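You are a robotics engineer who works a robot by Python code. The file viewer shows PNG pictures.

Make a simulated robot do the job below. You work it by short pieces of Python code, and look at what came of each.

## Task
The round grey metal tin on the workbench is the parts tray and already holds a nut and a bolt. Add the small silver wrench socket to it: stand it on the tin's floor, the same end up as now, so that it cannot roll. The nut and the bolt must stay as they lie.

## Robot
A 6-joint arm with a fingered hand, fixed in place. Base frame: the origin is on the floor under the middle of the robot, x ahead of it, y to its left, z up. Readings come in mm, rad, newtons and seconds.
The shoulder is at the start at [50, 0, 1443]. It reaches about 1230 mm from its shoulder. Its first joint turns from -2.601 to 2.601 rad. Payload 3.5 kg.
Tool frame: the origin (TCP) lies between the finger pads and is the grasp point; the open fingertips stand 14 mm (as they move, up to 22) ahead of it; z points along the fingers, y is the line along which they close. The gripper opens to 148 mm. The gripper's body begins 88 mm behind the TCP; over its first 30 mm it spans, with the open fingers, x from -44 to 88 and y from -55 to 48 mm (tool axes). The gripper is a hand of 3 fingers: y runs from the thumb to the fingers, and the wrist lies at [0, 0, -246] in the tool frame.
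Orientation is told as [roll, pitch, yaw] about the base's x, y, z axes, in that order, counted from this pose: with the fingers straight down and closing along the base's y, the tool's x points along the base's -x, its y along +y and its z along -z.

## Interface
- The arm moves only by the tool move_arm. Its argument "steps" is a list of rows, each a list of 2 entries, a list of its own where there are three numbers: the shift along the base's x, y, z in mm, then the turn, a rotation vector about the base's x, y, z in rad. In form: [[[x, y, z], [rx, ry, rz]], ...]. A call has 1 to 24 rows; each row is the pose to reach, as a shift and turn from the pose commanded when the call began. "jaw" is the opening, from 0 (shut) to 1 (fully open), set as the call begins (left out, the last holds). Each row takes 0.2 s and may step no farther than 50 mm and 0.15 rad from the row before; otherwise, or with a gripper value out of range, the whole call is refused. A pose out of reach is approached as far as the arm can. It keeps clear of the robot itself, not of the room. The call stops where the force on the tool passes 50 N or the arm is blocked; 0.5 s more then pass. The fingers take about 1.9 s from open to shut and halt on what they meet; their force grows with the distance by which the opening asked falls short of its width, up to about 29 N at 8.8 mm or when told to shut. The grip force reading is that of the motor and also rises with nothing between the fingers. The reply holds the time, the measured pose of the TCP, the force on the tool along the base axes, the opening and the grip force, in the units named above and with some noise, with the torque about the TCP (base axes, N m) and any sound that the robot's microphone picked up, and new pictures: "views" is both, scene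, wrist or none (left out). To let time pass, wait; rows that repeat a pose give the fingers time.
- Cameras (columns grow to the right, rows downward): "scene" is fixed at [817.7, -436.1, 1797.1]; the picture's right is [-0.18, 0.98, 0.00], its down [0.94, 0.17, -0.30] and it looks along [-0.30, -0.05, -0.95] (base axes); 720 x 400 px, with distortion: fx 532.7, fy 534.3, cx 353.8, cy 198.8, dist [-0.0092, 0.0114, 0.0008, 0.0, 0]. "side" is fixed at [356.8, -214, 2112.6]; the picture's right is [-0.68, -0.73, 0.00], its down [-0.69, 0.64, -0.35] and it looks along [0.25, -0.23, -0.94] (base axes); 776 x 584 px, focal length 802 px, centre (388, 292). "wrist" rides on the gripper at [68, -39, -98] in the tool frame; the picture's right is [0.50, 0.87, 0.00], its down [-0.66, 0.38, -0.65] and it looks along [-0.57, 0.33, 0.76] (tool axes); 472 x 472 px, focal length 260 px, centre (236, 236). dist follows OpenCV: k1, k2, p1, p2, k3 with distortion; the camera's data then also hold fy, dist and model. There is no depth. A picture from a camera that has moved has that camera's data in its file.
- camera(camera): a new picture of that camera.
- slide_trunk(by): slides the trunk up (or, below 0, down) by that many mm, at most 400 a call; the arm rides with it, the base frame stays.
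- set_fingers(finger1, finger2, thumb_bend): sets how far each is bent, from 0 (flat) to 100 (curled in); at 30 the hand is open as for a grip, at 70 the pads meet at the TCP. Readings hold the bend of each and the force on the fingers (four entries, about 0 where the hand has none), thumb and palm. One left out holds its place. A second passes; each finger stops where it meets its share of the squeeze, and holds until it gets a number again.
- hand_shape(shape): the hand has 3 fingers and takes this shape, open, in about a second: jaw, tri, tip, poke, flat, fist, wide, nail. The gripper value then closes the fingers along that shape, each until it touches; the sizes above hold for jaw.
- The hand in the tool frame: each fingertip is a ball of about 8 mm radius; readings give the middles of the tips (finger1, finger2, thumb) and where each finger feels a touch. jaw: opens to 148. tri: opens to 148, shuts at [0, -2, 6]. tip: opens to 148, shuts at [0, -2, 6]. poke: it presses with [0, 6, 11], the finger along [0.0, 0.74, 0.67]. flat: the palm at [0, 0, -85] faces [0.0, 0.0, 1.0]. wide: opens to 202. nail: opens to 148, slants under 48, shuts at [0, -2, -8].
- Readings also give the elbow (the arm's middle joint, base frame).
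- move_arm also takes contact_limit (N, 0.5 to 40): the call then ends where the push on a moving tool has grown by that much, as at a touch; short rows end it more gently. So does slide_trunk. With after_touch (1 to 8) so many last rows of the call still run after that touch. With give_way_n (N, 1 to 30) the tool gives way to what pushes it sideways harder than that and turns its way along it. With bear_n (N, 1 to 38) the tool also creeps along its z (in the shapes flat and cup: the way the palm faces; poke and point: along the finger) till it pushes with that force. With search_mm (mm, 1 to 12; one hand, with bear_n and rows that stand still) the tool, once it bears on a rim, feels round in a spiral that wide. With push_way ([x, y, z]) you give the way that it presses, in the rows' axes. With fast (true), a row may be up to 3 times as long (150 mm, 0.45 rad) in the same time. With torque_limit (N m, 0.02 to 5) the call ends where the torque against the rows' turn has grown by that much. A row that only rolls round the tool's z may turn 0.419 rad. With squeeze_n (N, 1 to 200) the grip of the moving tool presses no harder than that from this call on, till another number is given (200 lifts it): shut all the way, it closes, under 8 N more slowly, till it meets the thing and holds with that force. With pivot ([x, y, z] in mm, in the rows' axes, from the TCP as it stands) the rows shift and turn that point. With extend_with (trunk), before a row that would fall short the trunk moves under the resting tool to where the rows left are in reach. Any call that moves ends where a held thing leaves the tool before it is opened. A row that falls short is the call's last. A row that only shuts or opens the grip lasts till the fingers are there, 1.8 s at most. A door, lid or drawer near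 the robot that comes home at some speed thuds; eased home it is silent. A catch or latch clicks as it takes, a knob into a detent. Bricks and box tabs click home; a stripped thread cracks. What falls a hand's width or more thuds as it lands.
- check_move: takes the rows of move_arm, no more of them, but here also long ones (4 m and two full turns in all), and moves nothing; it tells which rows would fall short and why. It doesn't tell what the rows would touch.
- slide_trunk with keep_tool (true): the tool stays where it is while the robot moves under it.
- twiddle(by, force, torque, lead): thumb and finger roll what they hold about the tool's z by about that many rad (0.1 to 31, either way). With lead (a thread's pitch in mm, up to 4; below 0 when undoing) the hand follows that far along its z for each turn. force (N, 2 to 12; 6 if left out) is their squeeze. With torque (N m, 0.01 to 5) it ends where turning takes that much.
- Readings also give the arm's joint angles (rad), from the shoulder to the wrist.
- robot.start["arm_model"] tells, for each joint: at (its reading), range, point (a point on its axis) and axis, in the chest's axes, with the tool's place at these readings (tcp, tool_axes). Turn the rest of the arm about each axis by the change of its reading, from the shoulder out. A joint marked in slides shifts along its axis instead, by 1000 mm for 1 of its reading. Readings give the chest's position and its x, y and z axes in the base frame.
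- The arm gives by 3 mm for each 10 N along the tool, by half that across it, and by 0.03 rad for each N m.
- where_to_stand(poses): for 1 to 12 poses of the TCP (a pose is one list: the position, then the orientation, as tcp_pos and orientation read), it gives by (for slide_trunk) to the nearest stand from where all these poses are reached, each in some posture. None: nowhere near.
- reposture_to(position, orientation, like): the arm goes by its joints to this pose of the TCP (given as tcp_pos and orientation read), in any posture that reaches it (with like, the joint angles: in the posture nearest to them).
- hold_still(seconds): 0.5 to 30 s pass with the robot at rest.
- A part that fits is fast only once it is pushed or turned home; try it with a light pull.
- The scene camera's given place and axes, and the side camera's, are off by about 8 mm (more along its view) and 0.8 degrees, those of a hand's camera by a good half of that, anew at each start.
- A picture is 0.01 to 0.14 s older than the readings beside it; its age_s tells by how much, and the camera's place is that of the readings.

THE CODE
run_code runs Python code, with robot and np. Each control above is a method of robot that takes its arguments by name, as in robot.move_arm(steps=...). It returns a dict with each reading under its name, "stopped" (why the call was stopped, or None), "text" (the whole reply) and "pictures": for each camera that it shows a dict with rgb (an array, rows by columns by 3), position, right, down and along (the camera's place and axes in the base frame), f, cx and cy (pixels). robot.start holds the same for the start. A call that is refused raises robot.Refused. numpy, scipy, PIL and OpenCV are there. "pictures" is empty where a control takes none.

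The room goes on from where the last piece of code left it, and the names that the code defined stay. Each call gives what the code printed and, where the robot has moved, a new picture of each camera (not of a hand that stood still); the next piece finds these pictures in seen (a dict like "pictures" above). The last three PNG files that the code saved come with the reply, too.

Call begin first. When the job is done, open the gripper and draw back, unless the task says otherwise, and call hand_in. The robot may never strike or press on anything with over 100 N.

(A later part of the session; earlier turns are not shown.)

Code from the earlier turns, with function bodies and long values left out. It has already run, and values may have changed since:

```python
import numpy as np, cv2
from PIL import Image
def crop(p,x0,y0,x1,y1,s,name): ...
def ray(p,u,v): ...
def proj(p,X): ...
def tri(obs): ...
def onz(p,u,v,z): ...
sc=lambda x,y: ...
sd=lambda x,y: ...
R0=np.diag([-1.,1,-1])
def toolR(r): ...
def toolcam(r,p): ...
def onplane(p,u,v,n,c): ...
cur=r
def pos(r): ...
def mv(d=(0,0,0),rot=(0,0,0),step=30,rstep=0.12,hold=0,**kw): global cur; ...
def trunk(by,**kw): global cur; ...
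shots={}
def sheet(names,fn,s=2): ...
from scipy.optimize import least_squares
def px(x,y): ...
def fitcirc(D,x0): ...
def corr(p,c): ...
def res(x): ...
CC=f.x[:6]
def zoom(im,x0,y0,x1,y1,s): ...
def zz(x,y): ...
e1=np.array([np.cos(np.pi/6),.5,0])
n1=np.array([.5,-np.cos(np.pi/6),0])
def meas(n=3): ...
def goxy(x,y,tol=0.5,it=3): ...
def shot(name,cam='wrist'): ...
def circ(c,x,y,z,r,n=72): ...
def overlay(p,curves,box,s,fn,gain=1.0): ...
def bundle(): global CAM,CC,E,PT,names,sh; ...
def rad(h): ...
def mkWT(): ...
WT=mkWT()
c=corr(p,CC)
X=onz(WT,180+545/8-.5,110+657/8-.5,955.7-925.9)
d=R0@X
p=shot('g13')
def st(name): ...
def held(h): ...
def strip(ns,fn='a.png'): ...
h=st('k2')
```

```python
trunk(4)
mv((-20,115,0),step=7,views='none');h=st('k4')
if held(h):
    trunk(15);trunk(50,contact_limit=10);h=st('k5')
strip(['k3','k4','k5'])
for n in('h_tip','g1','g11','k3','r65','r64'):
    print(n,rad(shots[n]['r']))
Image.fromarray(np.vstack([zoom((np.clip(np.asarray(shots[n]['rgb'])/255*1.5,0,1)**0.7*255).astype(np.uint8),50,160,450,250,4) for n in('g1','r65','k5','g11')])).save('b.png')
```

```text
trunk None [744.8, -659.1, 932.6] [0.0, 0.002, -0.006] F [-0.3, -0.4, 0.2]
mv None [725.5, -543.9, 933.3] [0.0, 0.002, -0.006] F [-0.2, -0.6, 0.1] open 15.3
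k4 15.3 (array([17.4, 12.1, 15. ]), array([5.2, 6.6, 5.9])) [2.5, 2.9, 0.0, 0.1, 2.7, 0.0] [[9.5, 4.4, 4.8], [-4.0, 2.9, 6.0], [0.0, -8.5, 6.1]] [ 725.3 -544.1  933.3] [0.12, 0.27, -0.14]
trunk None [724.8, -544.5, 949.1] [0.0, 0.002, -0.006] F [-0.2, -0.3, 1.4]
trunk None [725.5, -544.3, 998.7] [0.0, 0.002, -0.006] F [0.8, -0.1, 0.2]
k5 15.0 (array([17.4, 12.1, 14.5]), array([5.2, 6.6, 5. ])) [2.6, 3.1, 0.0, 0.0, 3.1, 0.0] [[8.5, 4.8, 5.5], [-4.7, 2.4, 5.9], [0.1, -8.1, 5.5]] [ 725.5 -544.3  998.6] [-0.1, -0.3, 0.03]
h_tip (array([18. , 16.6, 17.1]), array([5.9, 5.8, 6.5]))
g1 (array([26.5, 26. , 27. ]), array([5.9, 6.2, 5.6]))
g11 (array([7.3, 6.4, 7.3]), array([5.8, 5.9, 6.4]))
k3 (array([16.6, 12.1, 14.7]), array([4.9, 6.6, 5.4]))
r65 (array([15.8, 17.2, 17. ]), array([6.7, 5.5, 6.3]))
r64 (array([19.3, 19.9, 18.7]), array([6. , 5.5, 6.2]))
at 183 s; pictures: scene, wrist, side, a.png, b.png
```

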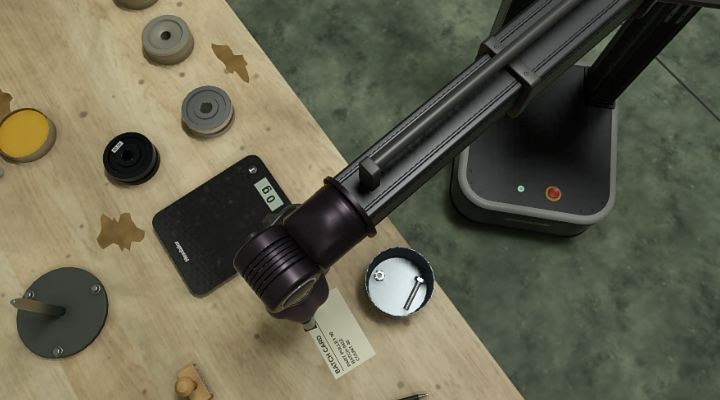

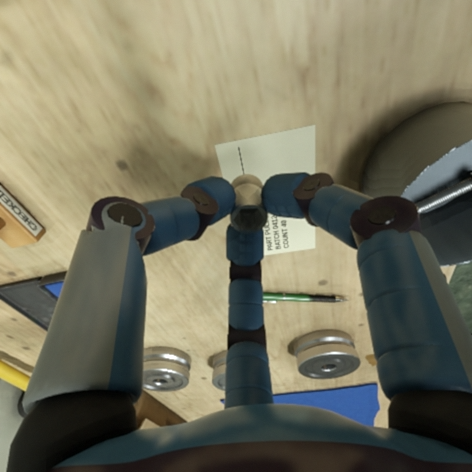

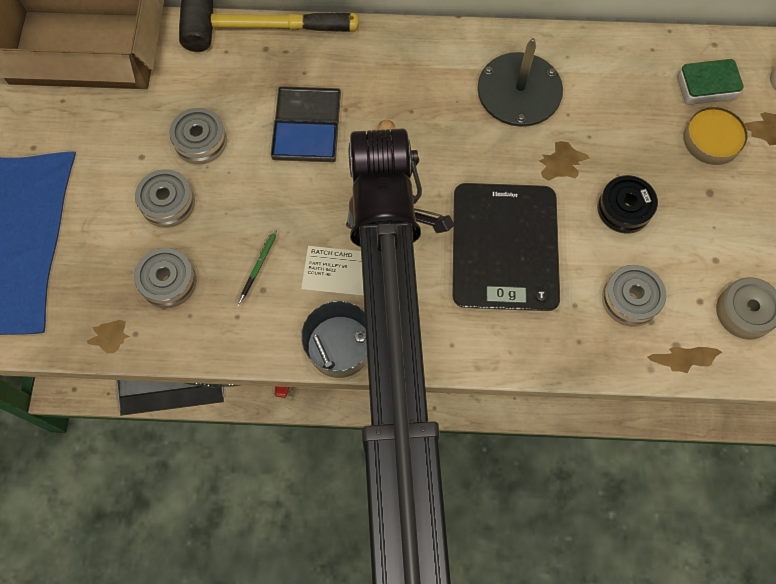

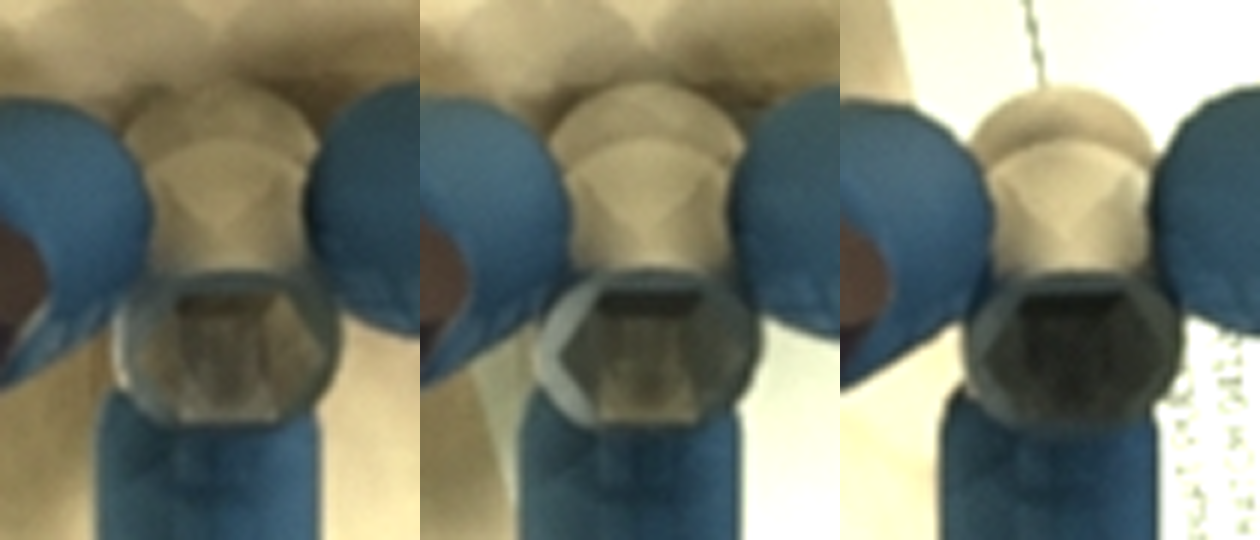

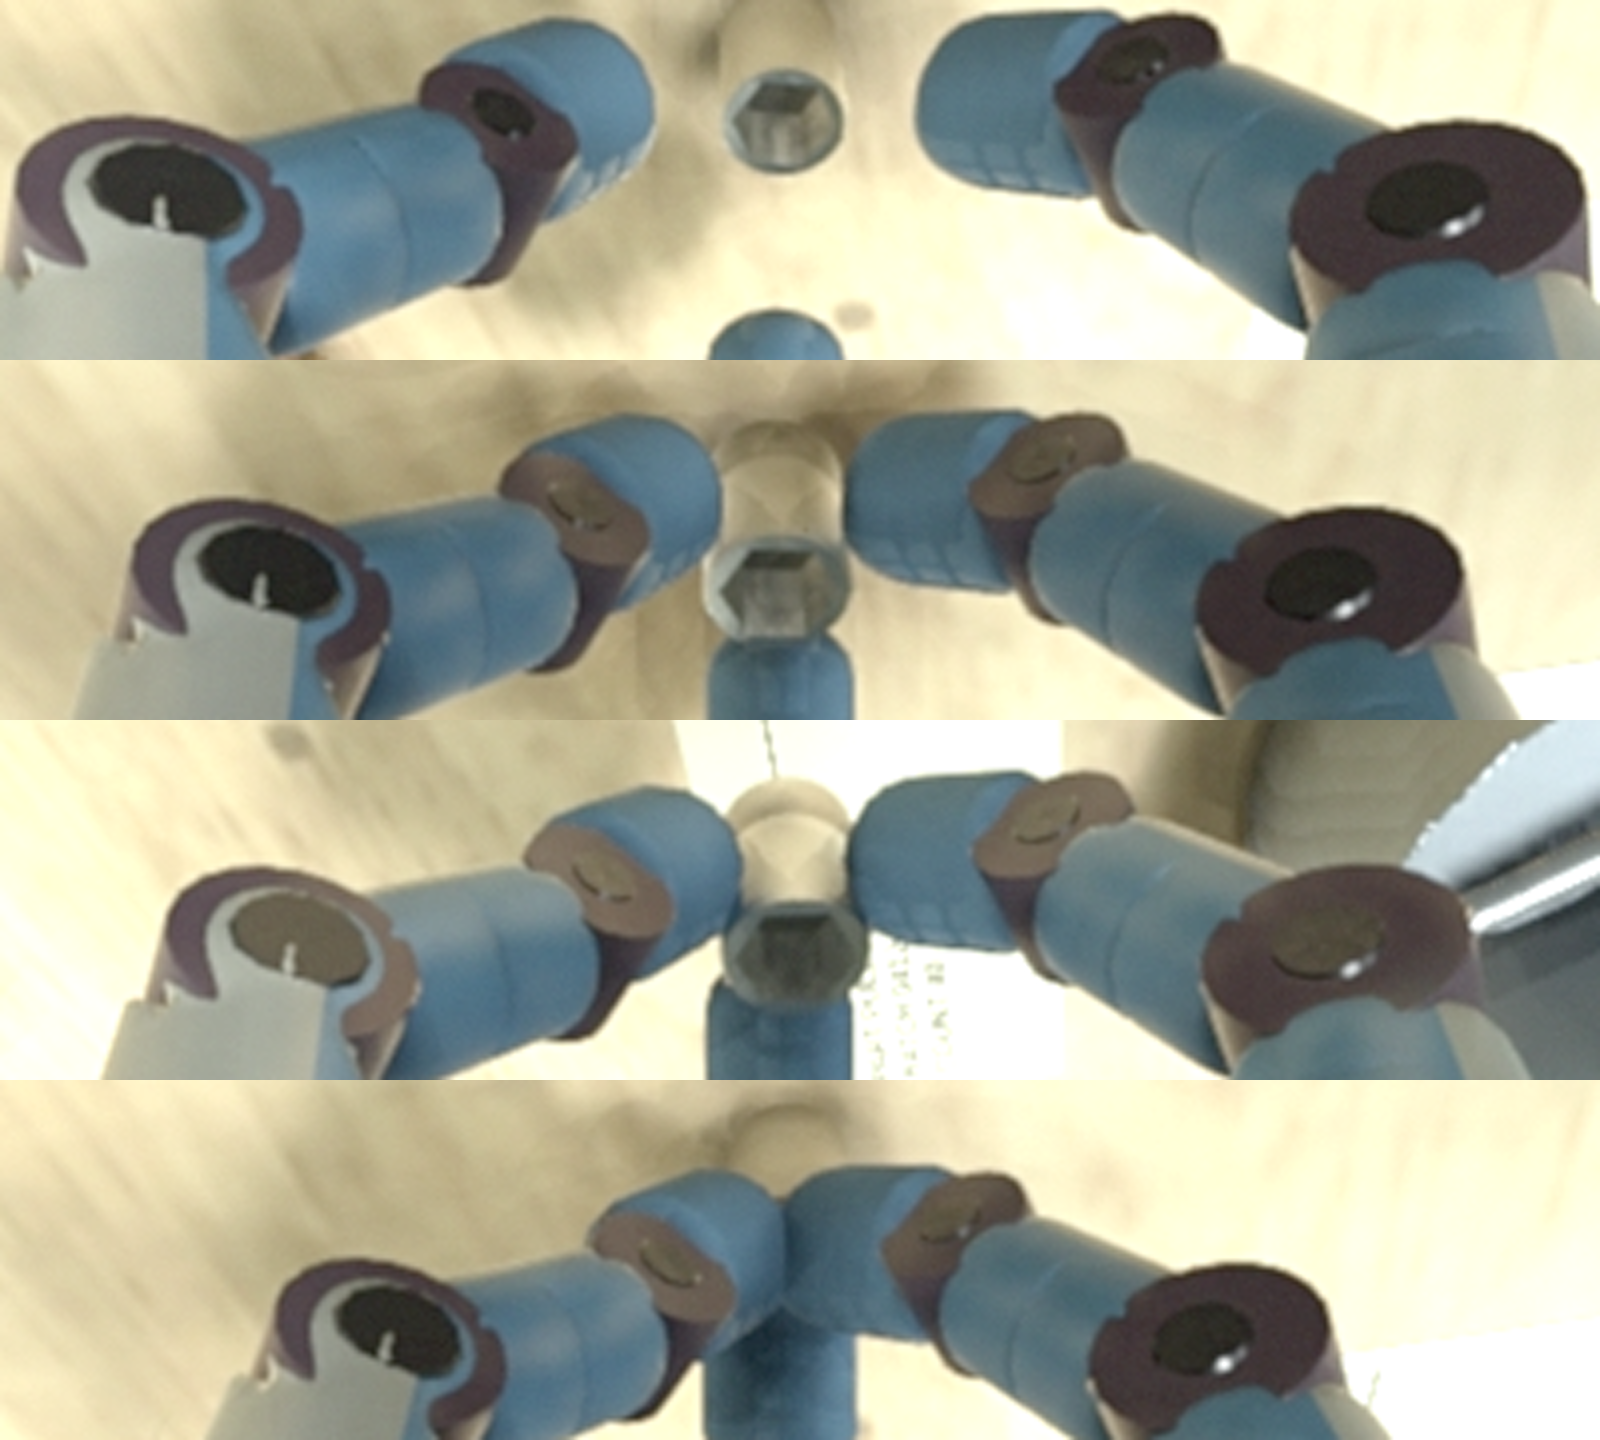

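```python
D={'g1':[(168,190),(503,113),(1427,200),(1133,62)],'r65':[(270,212),(578,145),(1322,223),(1042,102)],'k5':[(300,220),(603,158),(1327,221),(1047,98)],'g11':[(398,250),(670,182),(1204,259),(951,140)]}
def rout(kn,dip,z,rr=9):
    d=np.array(kn)-dip;d=d/np.linalg.norm(d)
    return dip[0]+(z-dip[1])*d[0]/d[1]+rr/abs(d[1])
for n,v in D.items():
    v=[(50+x/4-.5,160+y/4-.5) for x,y in v]
    a=onplane(WT,*v[0],[1,0,0],11);b=onplane(WT,*v[1],[1,0,0],9);c=onplane(WT,*v[2],n1,10.3);d=onplane(WT,*v[3],n1,9)
    T=[np.array([-a[1],a[2]]),np.array([-b[1],b[2]])];F=[np.array([c@e1,c[2]]).round(1),np.array([d@e1,d[2]]).round(1)]
    print(n,rad(shots[n]['r'])[0],T,F,'rout thumb',round(rout(*T,-31.3),1),'F1',round(rout(*F,-31.3),1))
mv((668.5-725.5,-402.3+544.3,0),step=8,hold=2,views='none');h=st('k6')
p=shots['k6'];c=corr(p,CC)
overlay(p,[circ(c,668.5,-402.3,959.2,54.9,120)],(120,40,380,280),5,'a.png',1.4)
```

```text
g1 [26.5 26.  27. ] [array([ 56. , -42.6]), array([ 36.9, -13.8])] [array([ 54.1, -42.2]), array([42.8, -9.9])] rout thumb 59.3 F1 59.8
r65 [15.8 17.2 17. ] [array([ 49.9, -41. ]), array([ 29.2, -13.4])] [array([ 47.9, -40.6]), array([33.8, -9.5])] rout thumb 53.9 F1 53.6
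k5 [17.4 12.1 14.5] [array([ 47.9, -40.6]), array([ 26.5, -13.7])] [array([ 48.3, -40.6]), array([34.4, -9.3])] rout thumb 52.0 F1 54.0
g11 [7.3 6.4 7.3] [array([ 41.1, -39.7]), array([ 19.2, -12.5])] [array([ 40. , -39.7]), array([24.2, -8.8])] rout thumb 45.9 F1 45.8
mv None [667.7, -401.4, 997.7] [0.0, 0.002, -0.006] F [-0.6, -0.7, -0.2] open 15.1
k6 15.1 (array([17.4, 13.6, 13.7]), array([5.2, 6.1, 5.5])) [2.9, 2.9, 0.0, 0.0, 2.9, 0.0] [[9.3, 6.0, 4.6], [-6.0, 3.3, 6.0], [0.5, -8.6, 5.4]] [ 667.85 -401.4   997.6 ] [-0.31, 0.12, 0.2]
at 189 s; pictures: scene, wrist, side, a.png
```

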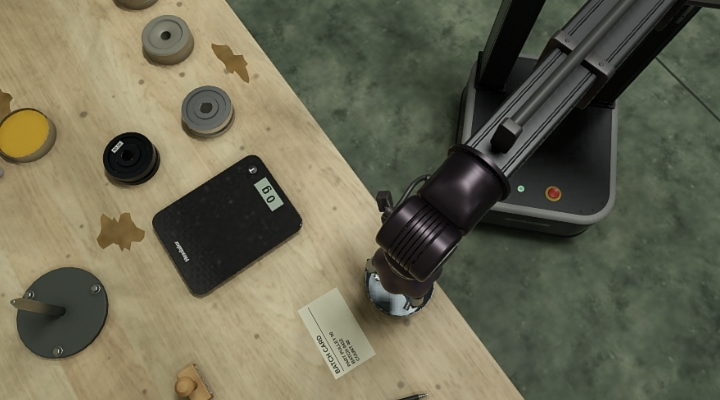

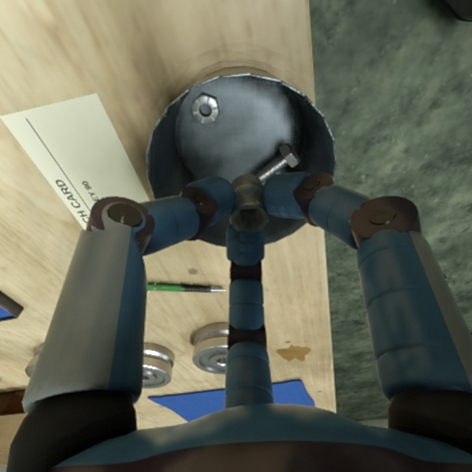

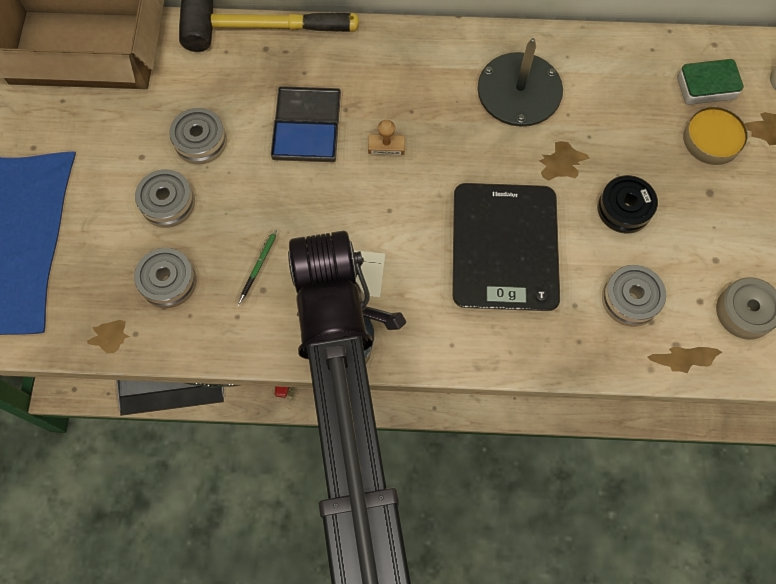

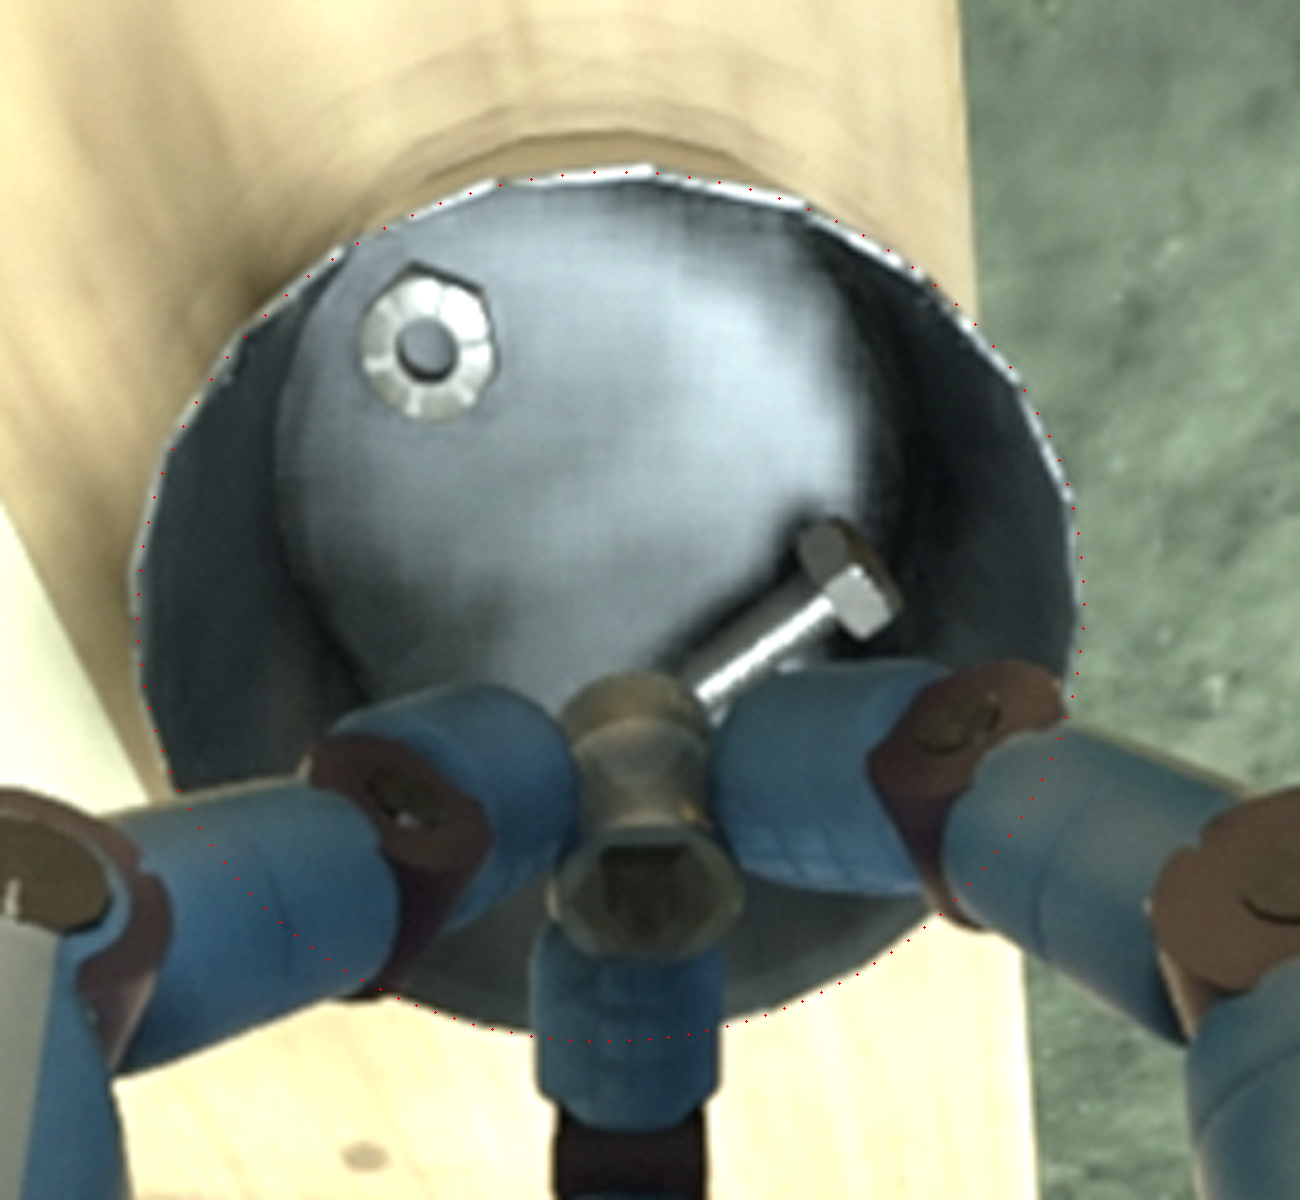

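```python
trunk(-35,contact_limit=2.5)
h=meas(1)
if cur['stopped'] is None: trunk(946-h['tcp_pos'][2],contact_limit=2.5)
h=st('k7')
p=shots['k7'];c=corr(p,CC)
overlay(p,[circ(c,668.5,-402.3,959.2,54.9,120)],(60,60,430,330),4,'a.png',1.5)
```

```text
trunk None [667.0, -400.7, 962.2] [0.0, 0.002, -0.006] F [-0.4, 0.6, -0.3]
trunk None [667.2, -402.0, 946.6] [0.0, 0.002, -0.006] F [0.1, -0.5, -0.2]
k7 14.4 (array([16.4, 12.4, 15. ]), array([5.4, 5.3, 5.7])) [3.1, 2.8, 0.0, 0.0, 2.7, 0.0] [[9.1, 5.4, 4.5], [-5.0, 2.8, 5.2], [0.4, -9.0, 5.4]] [ 667.2 -402.   946.6] [-0.13, -0.09, -0.56]
at 194 s; pictures: scene, wrist, side, a.png
```

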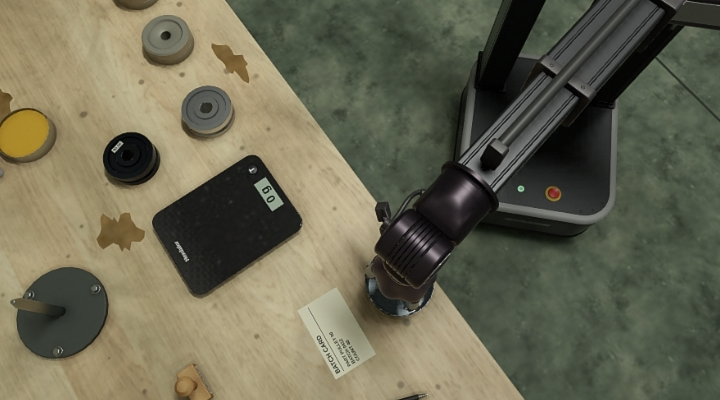

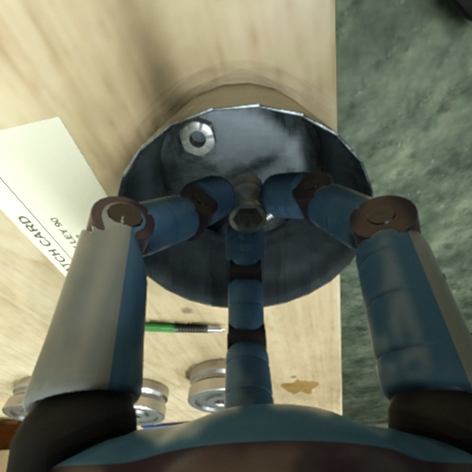

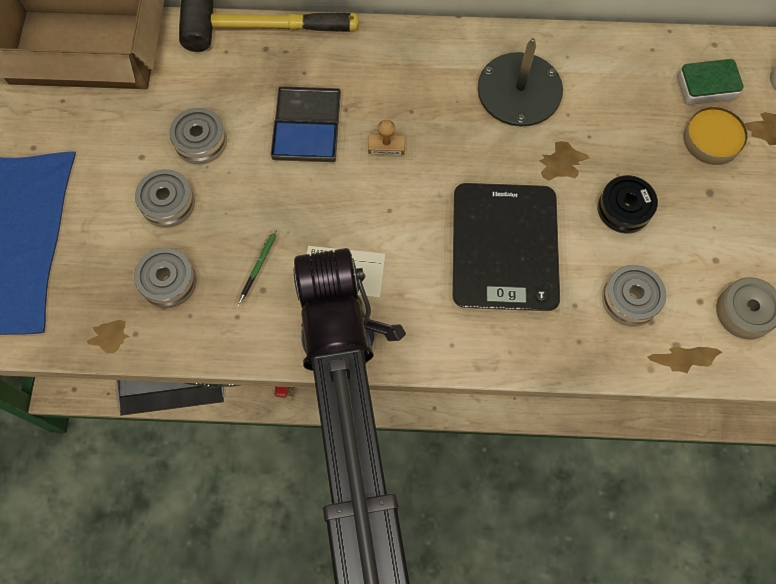

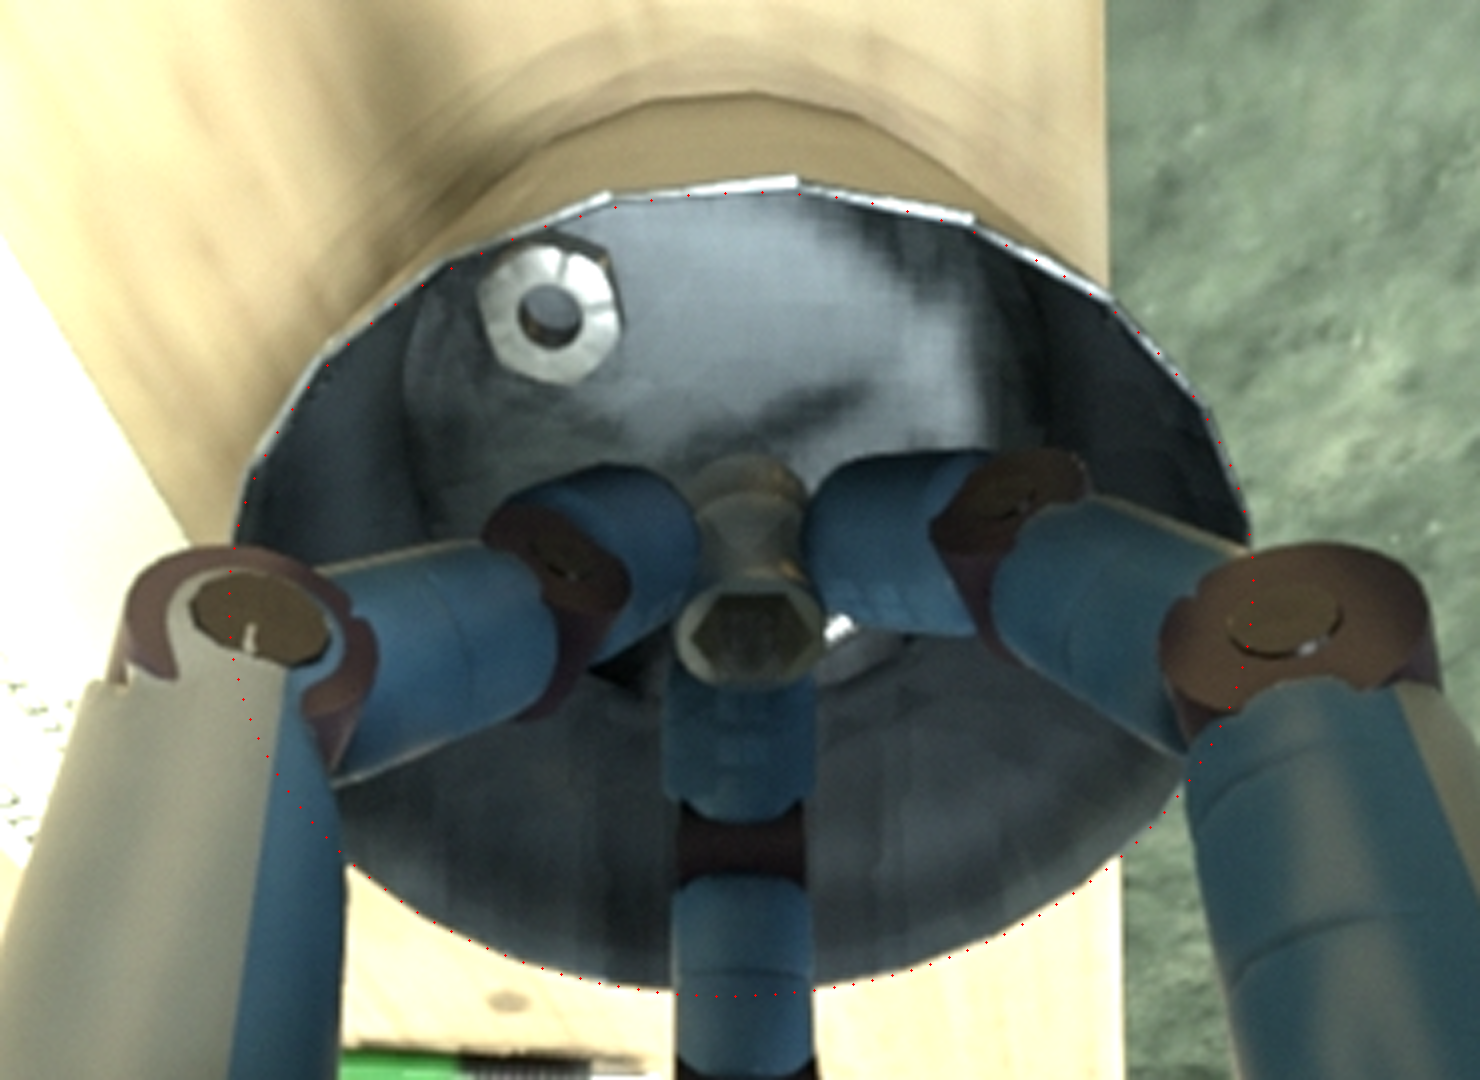

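```python
pts=[(610,192),(797,175),(973,213),(1112,297),(1208,406),(1250,535),(447,262),(327,342),(246,470),(233,540),(345,862),(430,920),(520,962),(605,985),(672,990),(815,988),(900,972),(1000,935),(1090,878),(1150,822),(1182,785)]
uv=[(60+x/4-.5,60+y/4-.5) for x,y in pts]
def fitrim(uv,z=None,R=None):
    def rr(x):
        zz_,RR=(z,x[2]) if z is not None else (x[2],R)
        return [np.linalg.norm(onz(WT,*q,zz_)[:2]-x[:2])-RR for q in uv]
    g=least_squares(rr,[0,0,55 if z is not None else -15]);return g.x.round(2),g.fun.round(1)
print(fitrim(uv,z=-12.6));print(fitrim(uv,z=-13.4)[0]);print(fitrim(uv,R=55)[0])
print([np.degrees(np.arctan2(*(onz(WT,*q,-12.6)[1::-1]))).round() for q in uv[:10]])
print('nut',onz(WT,60+549/4-.5,60+314/4-.5,946.6-909.5))
```

```text
(array([-0.98, -0.92, 55.26]), array([ 0.1,  0.4,  0.5,  0.1,  0.1, -0.2, -0.5,  0.2, -0.1, -0.8,  0.3,
       -0. ,  0.3,  0.5, -0.6, -0.1,  0.3,  0.3, -0.2, -0.4, -0.3]))
[-0.38 -1.3  54.76]
[ -0.66  -1.12 -13.02]
[np.float64(-42.0), np.float64(-27.0), np.float64(-12.0), np.float64(3.0), np.float64(18.0), np.float64(35.0), np.float64(-58.0), np.float64(-71.0), np.float64(-87.0), np.float64(-96.0)]
nut [ 10.03066093 -34.60595837  37.1       ]
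at 194 s; pictures: none, as the robot has not moved
```

```python
mv((2.2,-0.9,0),hold=2,views='none')
h=meas(1)
trunk(936-h['tcp_pos'][2],contact_limit=2)
h=st('k8');p=shots['k8']
zt=h['tcp_pos'][2]-959.6
overlay(p,[circ(WT,1.5,0,zt,55,120)],(60,60,430,350),4,'a.png',1.5)
```

```text
mv None [670.2, -402.0, 946.1] [0.0, 0.002, -0.006] F [0.4, 0.2, 0.6] open 14.4
trunk None [669.7, -403.1, 936.3] [0.0, 0.002, -0.006] F [0.7, 0.1, 0.1]
k8 14.9 (array([17.1, 12.6, 14.8]), array([5.3, 6.5, 4.8])) [2.3, 3.1, 0.1, 0.0, 3.4, 0.1] [[8.7, 5.3, 5.5], [-5.6, 3.9, 6.4], [-0.1, -9.0, 5.9]] [ 669.7 -403.1  936.4] [0.16, 0.25, -0.45]
at 198 s; pictures: scene, wrist, side, a.png
```

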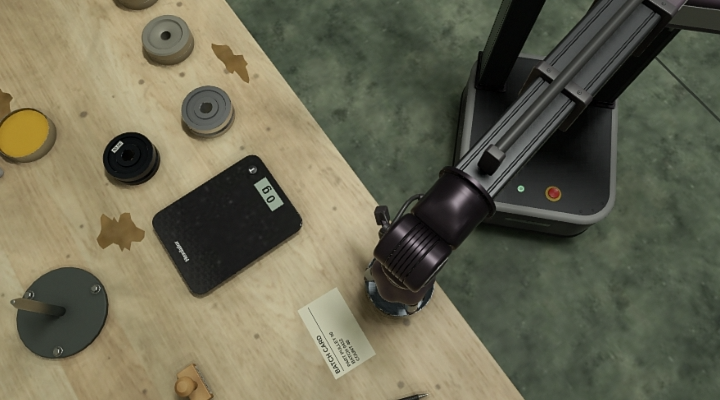

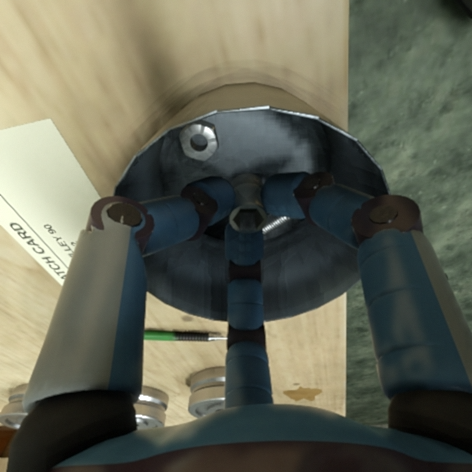

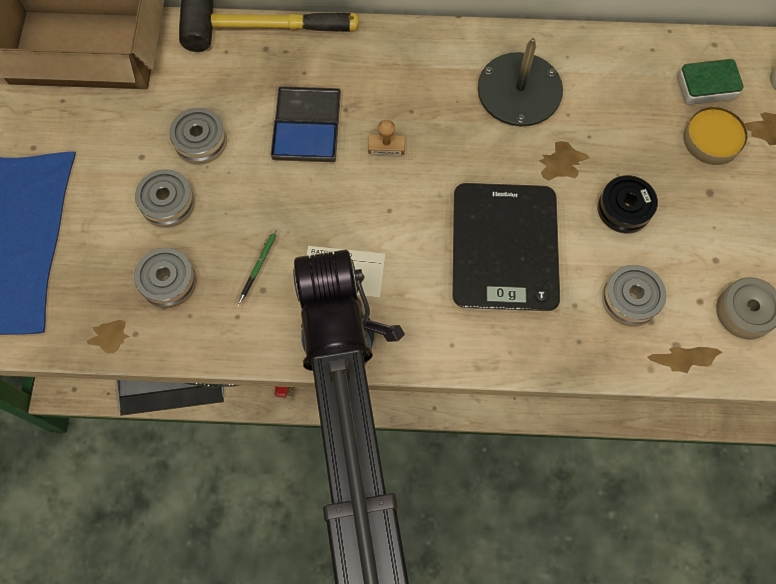

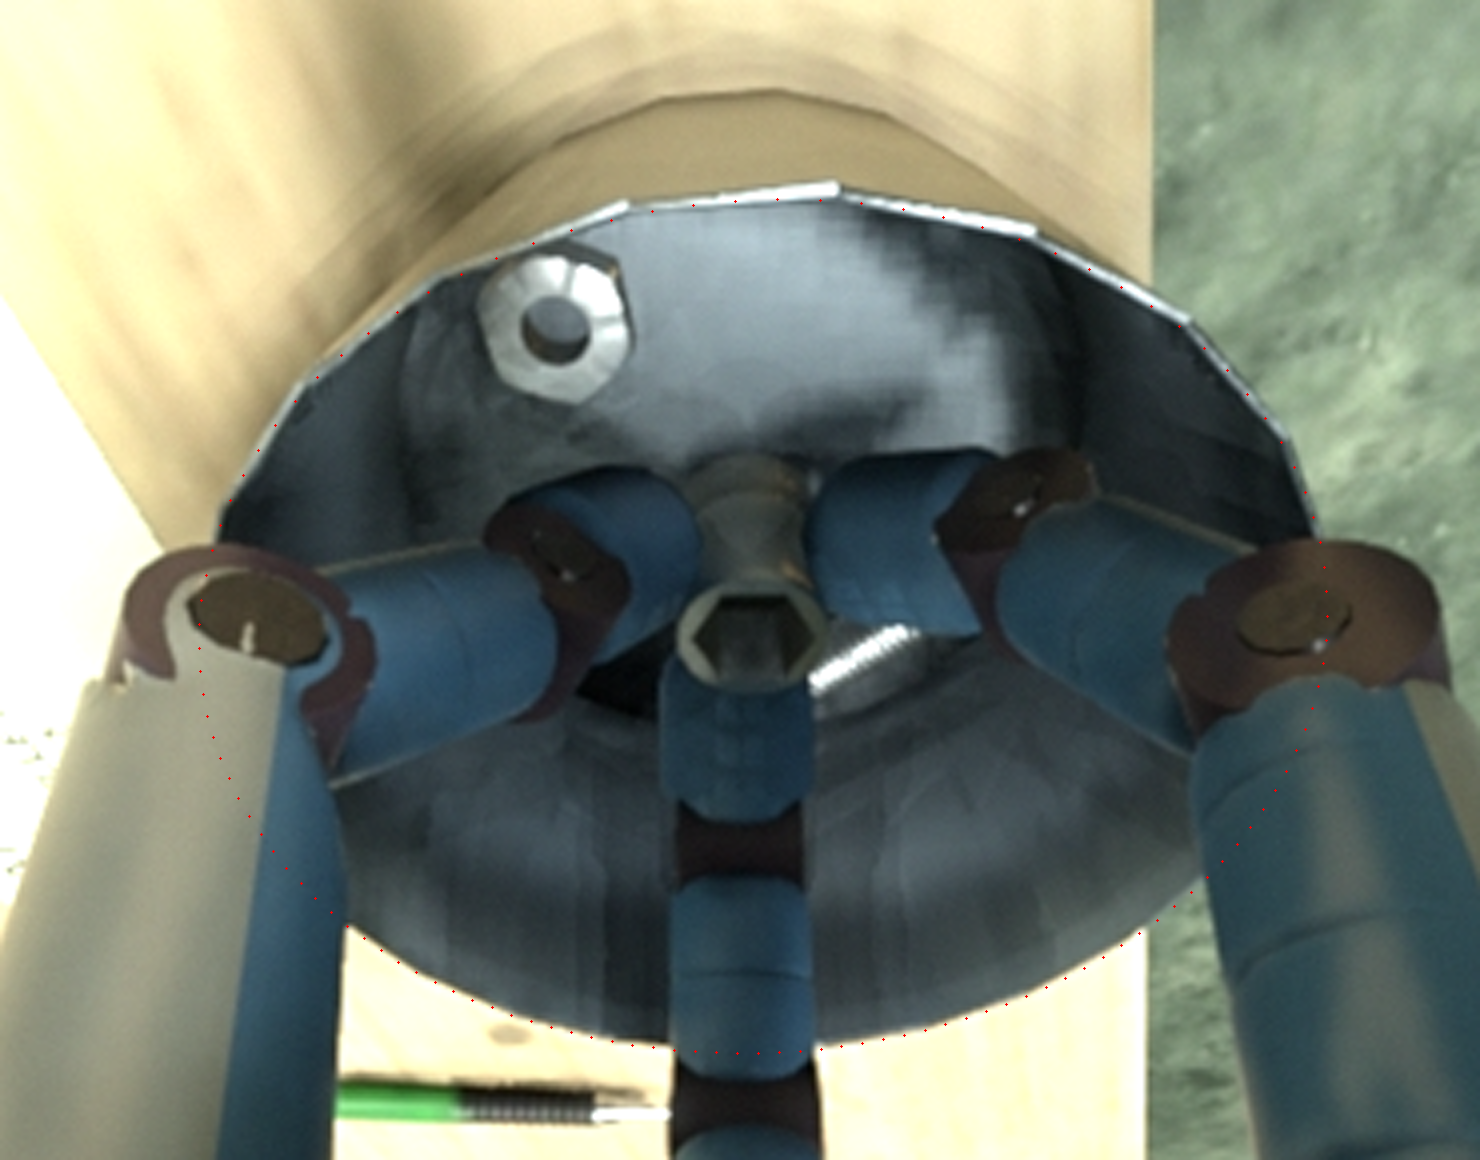

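```python
pts=[(628,200),(835,181),(1035,226),(1188,316),(1286,432),(1318,535),(442,275),(303,380),(222,510),(347,925),(440,977),(520,1010),(605,1038),(668,1046),(820,1044),(900,1029),(1000,999),(1080,966),(1145,927),(1203,876)]
uv=[(60+x/4-.5,60+y/4-.5) for x,y in pts]
print(fitrim(uv,z=zt));print(fitrim(uv,R=55)[0])
print('nut',onz(WT,60+555/4-.5,60+326/4-.5,936.4-909.5))
def step(dz):
    trunk(dz,contact_limit=2)
    h=robot.hold_still(seconds=1.0)
    print('   ',h['tcp_pos'],h['mean force'],h['finger forces'],h.get('touch'),h['trunk travel left (down, up)']);return h
step(-2);h=step(-2)
```

```text
(array([ 2.45, -0.55, 54.86]), array([ 0.1,  0.3,  0.2,  0.1,  0.1, -0.4, -0.3, -0.1, -0.2,  0.6, -0.5,
       -0.6,  0.7,  0.5,  0. , -0.5, -0.5,  0.2,  0.4,  0. ]))
[  2.29  -0.44 -23.01]
nut [ 13.10101365 -33.95109473  26.9       ]
trunk None [669.6, -402.0, 934.3] [0.0, 0.002, -0.006] F [0.7, -0.4, -0.4]
    [669.6, -402.0, 934.3] [-0.03, -0.11, -0.33] [2.5, 2.9, 0.0, 0.1, 3.0, 0.0] [[8.5, 5.1, 5.3], [-4.1, 3.2, 6.5], [0.5, -8.7, 5.1]] [-695.0, 275.0]
trunk None [668.8, -402.1, 932.2] [0.002, 0.002, -0.006] F [1.2, -0.1, 0.9]
    [668.7, -402.1, 932.3] [0.61, -0.31, 0.05] [3.2, 3.0, 0.1, 0.0, 3.0, 0.0] [[8.8, 4.6, 4.8], [-4.9, 3.2, 6.3], [0.6, -9.2, 5.4]] [-693.0, 277.0]
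at 201 s; pictures: scene, wrist, side
```

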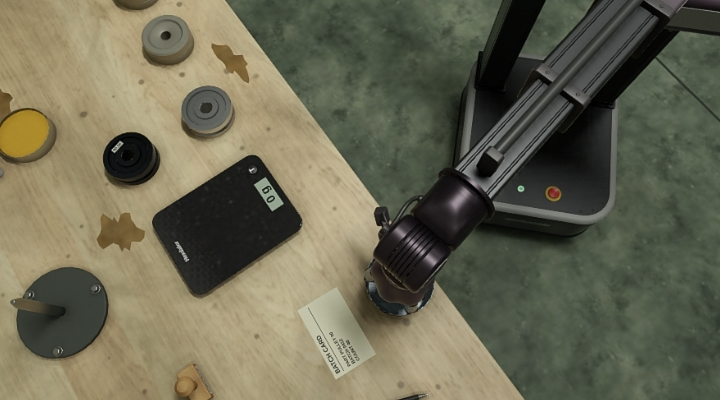

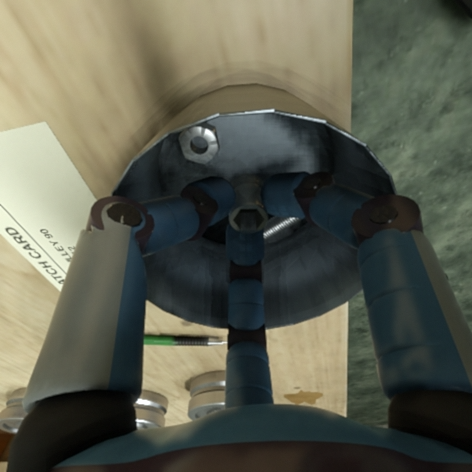

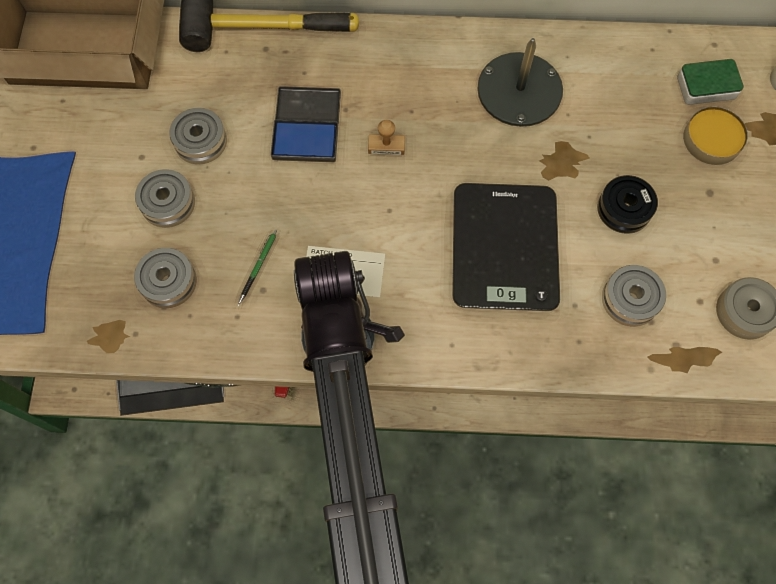

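```python
h=robot.hold_still(seconds=3);print(h['mean force'],h['finger forces'],h.get('touch'),h['wrist_torque'])
h=st('k9');p=shots['k9'];zt=h['tcp_pos'][2]-959.6
overlay(p,[circ(WT,1.5,0,zt,55,120)],(60,60,430,350),4,'a.png',1.5)
```

```text
[0.38, -0.19, -0.16] [3.6, 3.4, 0.0, 0.0, 3.4, 0.0] [[8.4, 4.2, 4.8], [-5.1, 3.6, 6.4], [0.4, -7.5, 5.3]] [-0.03, 0.01, 0.0]
k9 15.1 (array([17.5, 11.5, 14.4]), array([5.1, 6.2, 5. ])) [2.9, 3.1, 0.0, 0.0, 3.0, 0.0] [[9.2, 5.7, 5.1], [-4.8, 4.1, 5.4], [0.2, -7.9, 5.3]] [ 668.7 -402.1  932.3] [0.48, -0.23, -0.5]
at 205 s; pictures: scene, wrist, side, a.png
```

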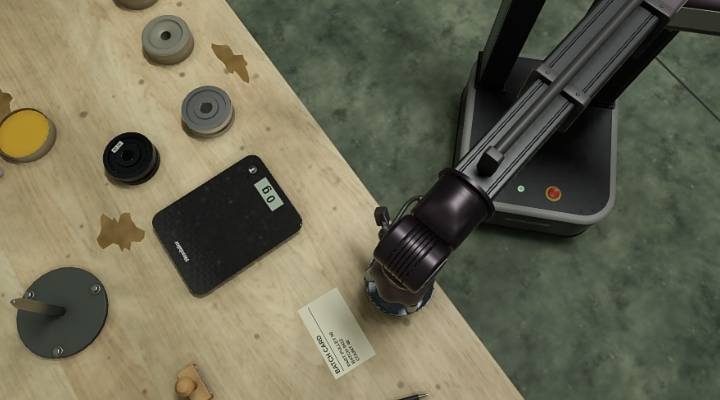

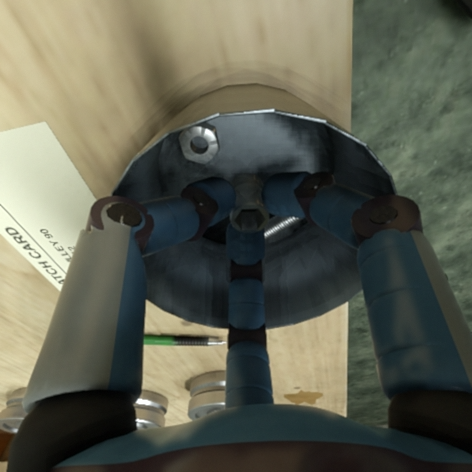

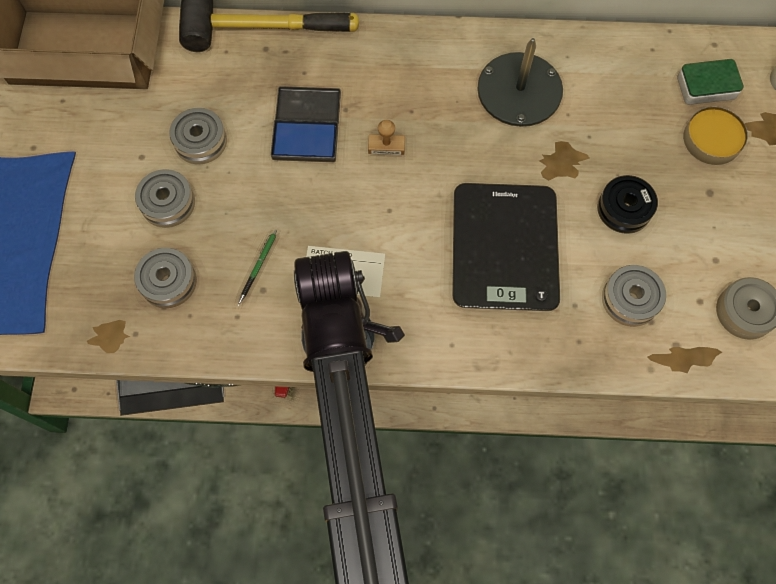

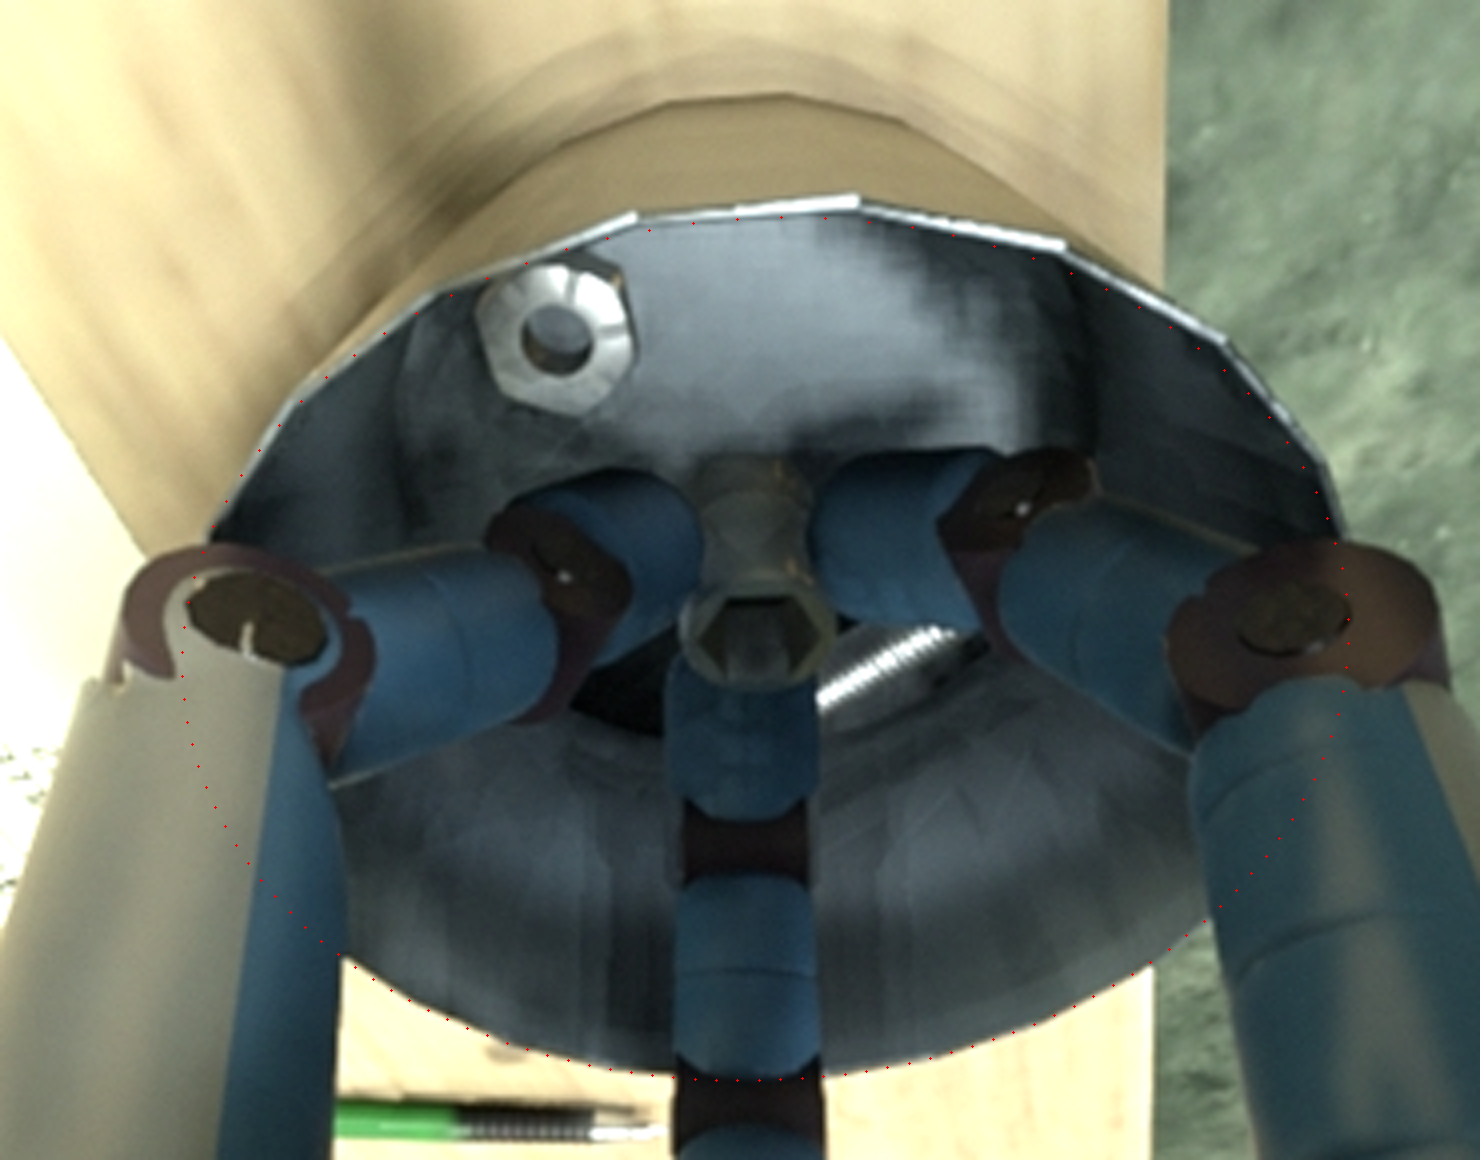

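```python
pts=[(636,212),(857,194),(1064,240),(1226,336),(1324,462),(1350,540),(432,291),(290,402),(210,530),(342,957),(420,1003),(500,1040),(605,1066),(670,1074),(826,1075),(900,1062),(1000,1035),(1080,1001),(1150,967),(1210,917)]
uv=[(60+x/4-.5,60+y/4-.5) for x,y in pts]
print(fitrim(uv,z=zt));print(fitrim(uv,R=55)[0])
def corner(p,u,v,w=5):
    g=cv2.cvtColor(np.asarray(p['rgb']),cv2.COLOR_RGB2GRAY).astype(np.float32)
    g=np.asarray(p['rgb'])[:,:,2].astype(np.float32).copy()
    return cv2.cornerSubPix(g,np.array([[[u,v]]],np.float32),(w,w),(-1,-1),(3,50,1e-3))[0,0]
for n,(u,v),z in[('k7',(58,117),946.6),('k8',(50,119),936.4),('k9',(46,122),932.3)]:
    q=corner(shots[n],u,v);print(n,q,onz(WT,*q,z-900.2).round(2))
for n,q,z in[('k7',(549,314),946.6),('k8',(555,326),936.4),('k9',(556,335),932.3)]:
    print(n,'nut',onz(WT,60+q[0]/4-.5,60+q[1]/4-.5,z-909.5).round(2))
for n,q,z in[('k7',(797,175),946.6),('k8',(835,181),936.4),('k9',(857,194),932.3)]:
    print(n,'vertex',onz(WT,60+q[0]/4-.5,60+q[1]/4-.5,z-959.5).round(2))
for n,q,z in[('k7',(1107,50),946.6),('k8',(1152,50),936.4),('k9',(1167,50),932.3)]:
    print(n,'edge',onz(WT,60+q[0]/4-.5,60+q[1]/4-.5,z-900).round(2)@[.5,.866,0])
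```

```text
(array([ 2.48, -0.09, 55.39]), array([ 0. ,  0.3,  0.3,  0.3,  0.1, -0.2, -0.3, -0.3, -0.5,  0.4, -0. ,
        0.5,  0.1, -0.2,  0.2, -0.3, -0.3, -0.4,  0.5, -0.2]))
[  2.93  -0.39 -27.82]
k7 [ 58.162815 116.12556 ] [ -19.61 -102.79   46.4 ]
k8 [ 49.613235 118.06213 ] [ -16.85 -102.17   36.2 ]
k9 [ 44.515984 121.05845 ] [ -17.15 -102.4    32.1 ]
k7 nut [ 10.03 -34.61  37.1 ]
k8 nut [ 13.1  -33.95  26.9 ]
k9 nut [ 13.83 -33.68  22.8 ]
k7 vertex [ 49.15 -25.35 -12.9 ]
k8 vertex [ 51.92 -24.91 -23.1 ]
k9 vertex [ 52.66 -24.17 -27.2 ]
k7 edge 44.2408
k8 edge 45.9087
k9 edge 46.02818
at 205 s; pictures: none, as the robot has not moved
```

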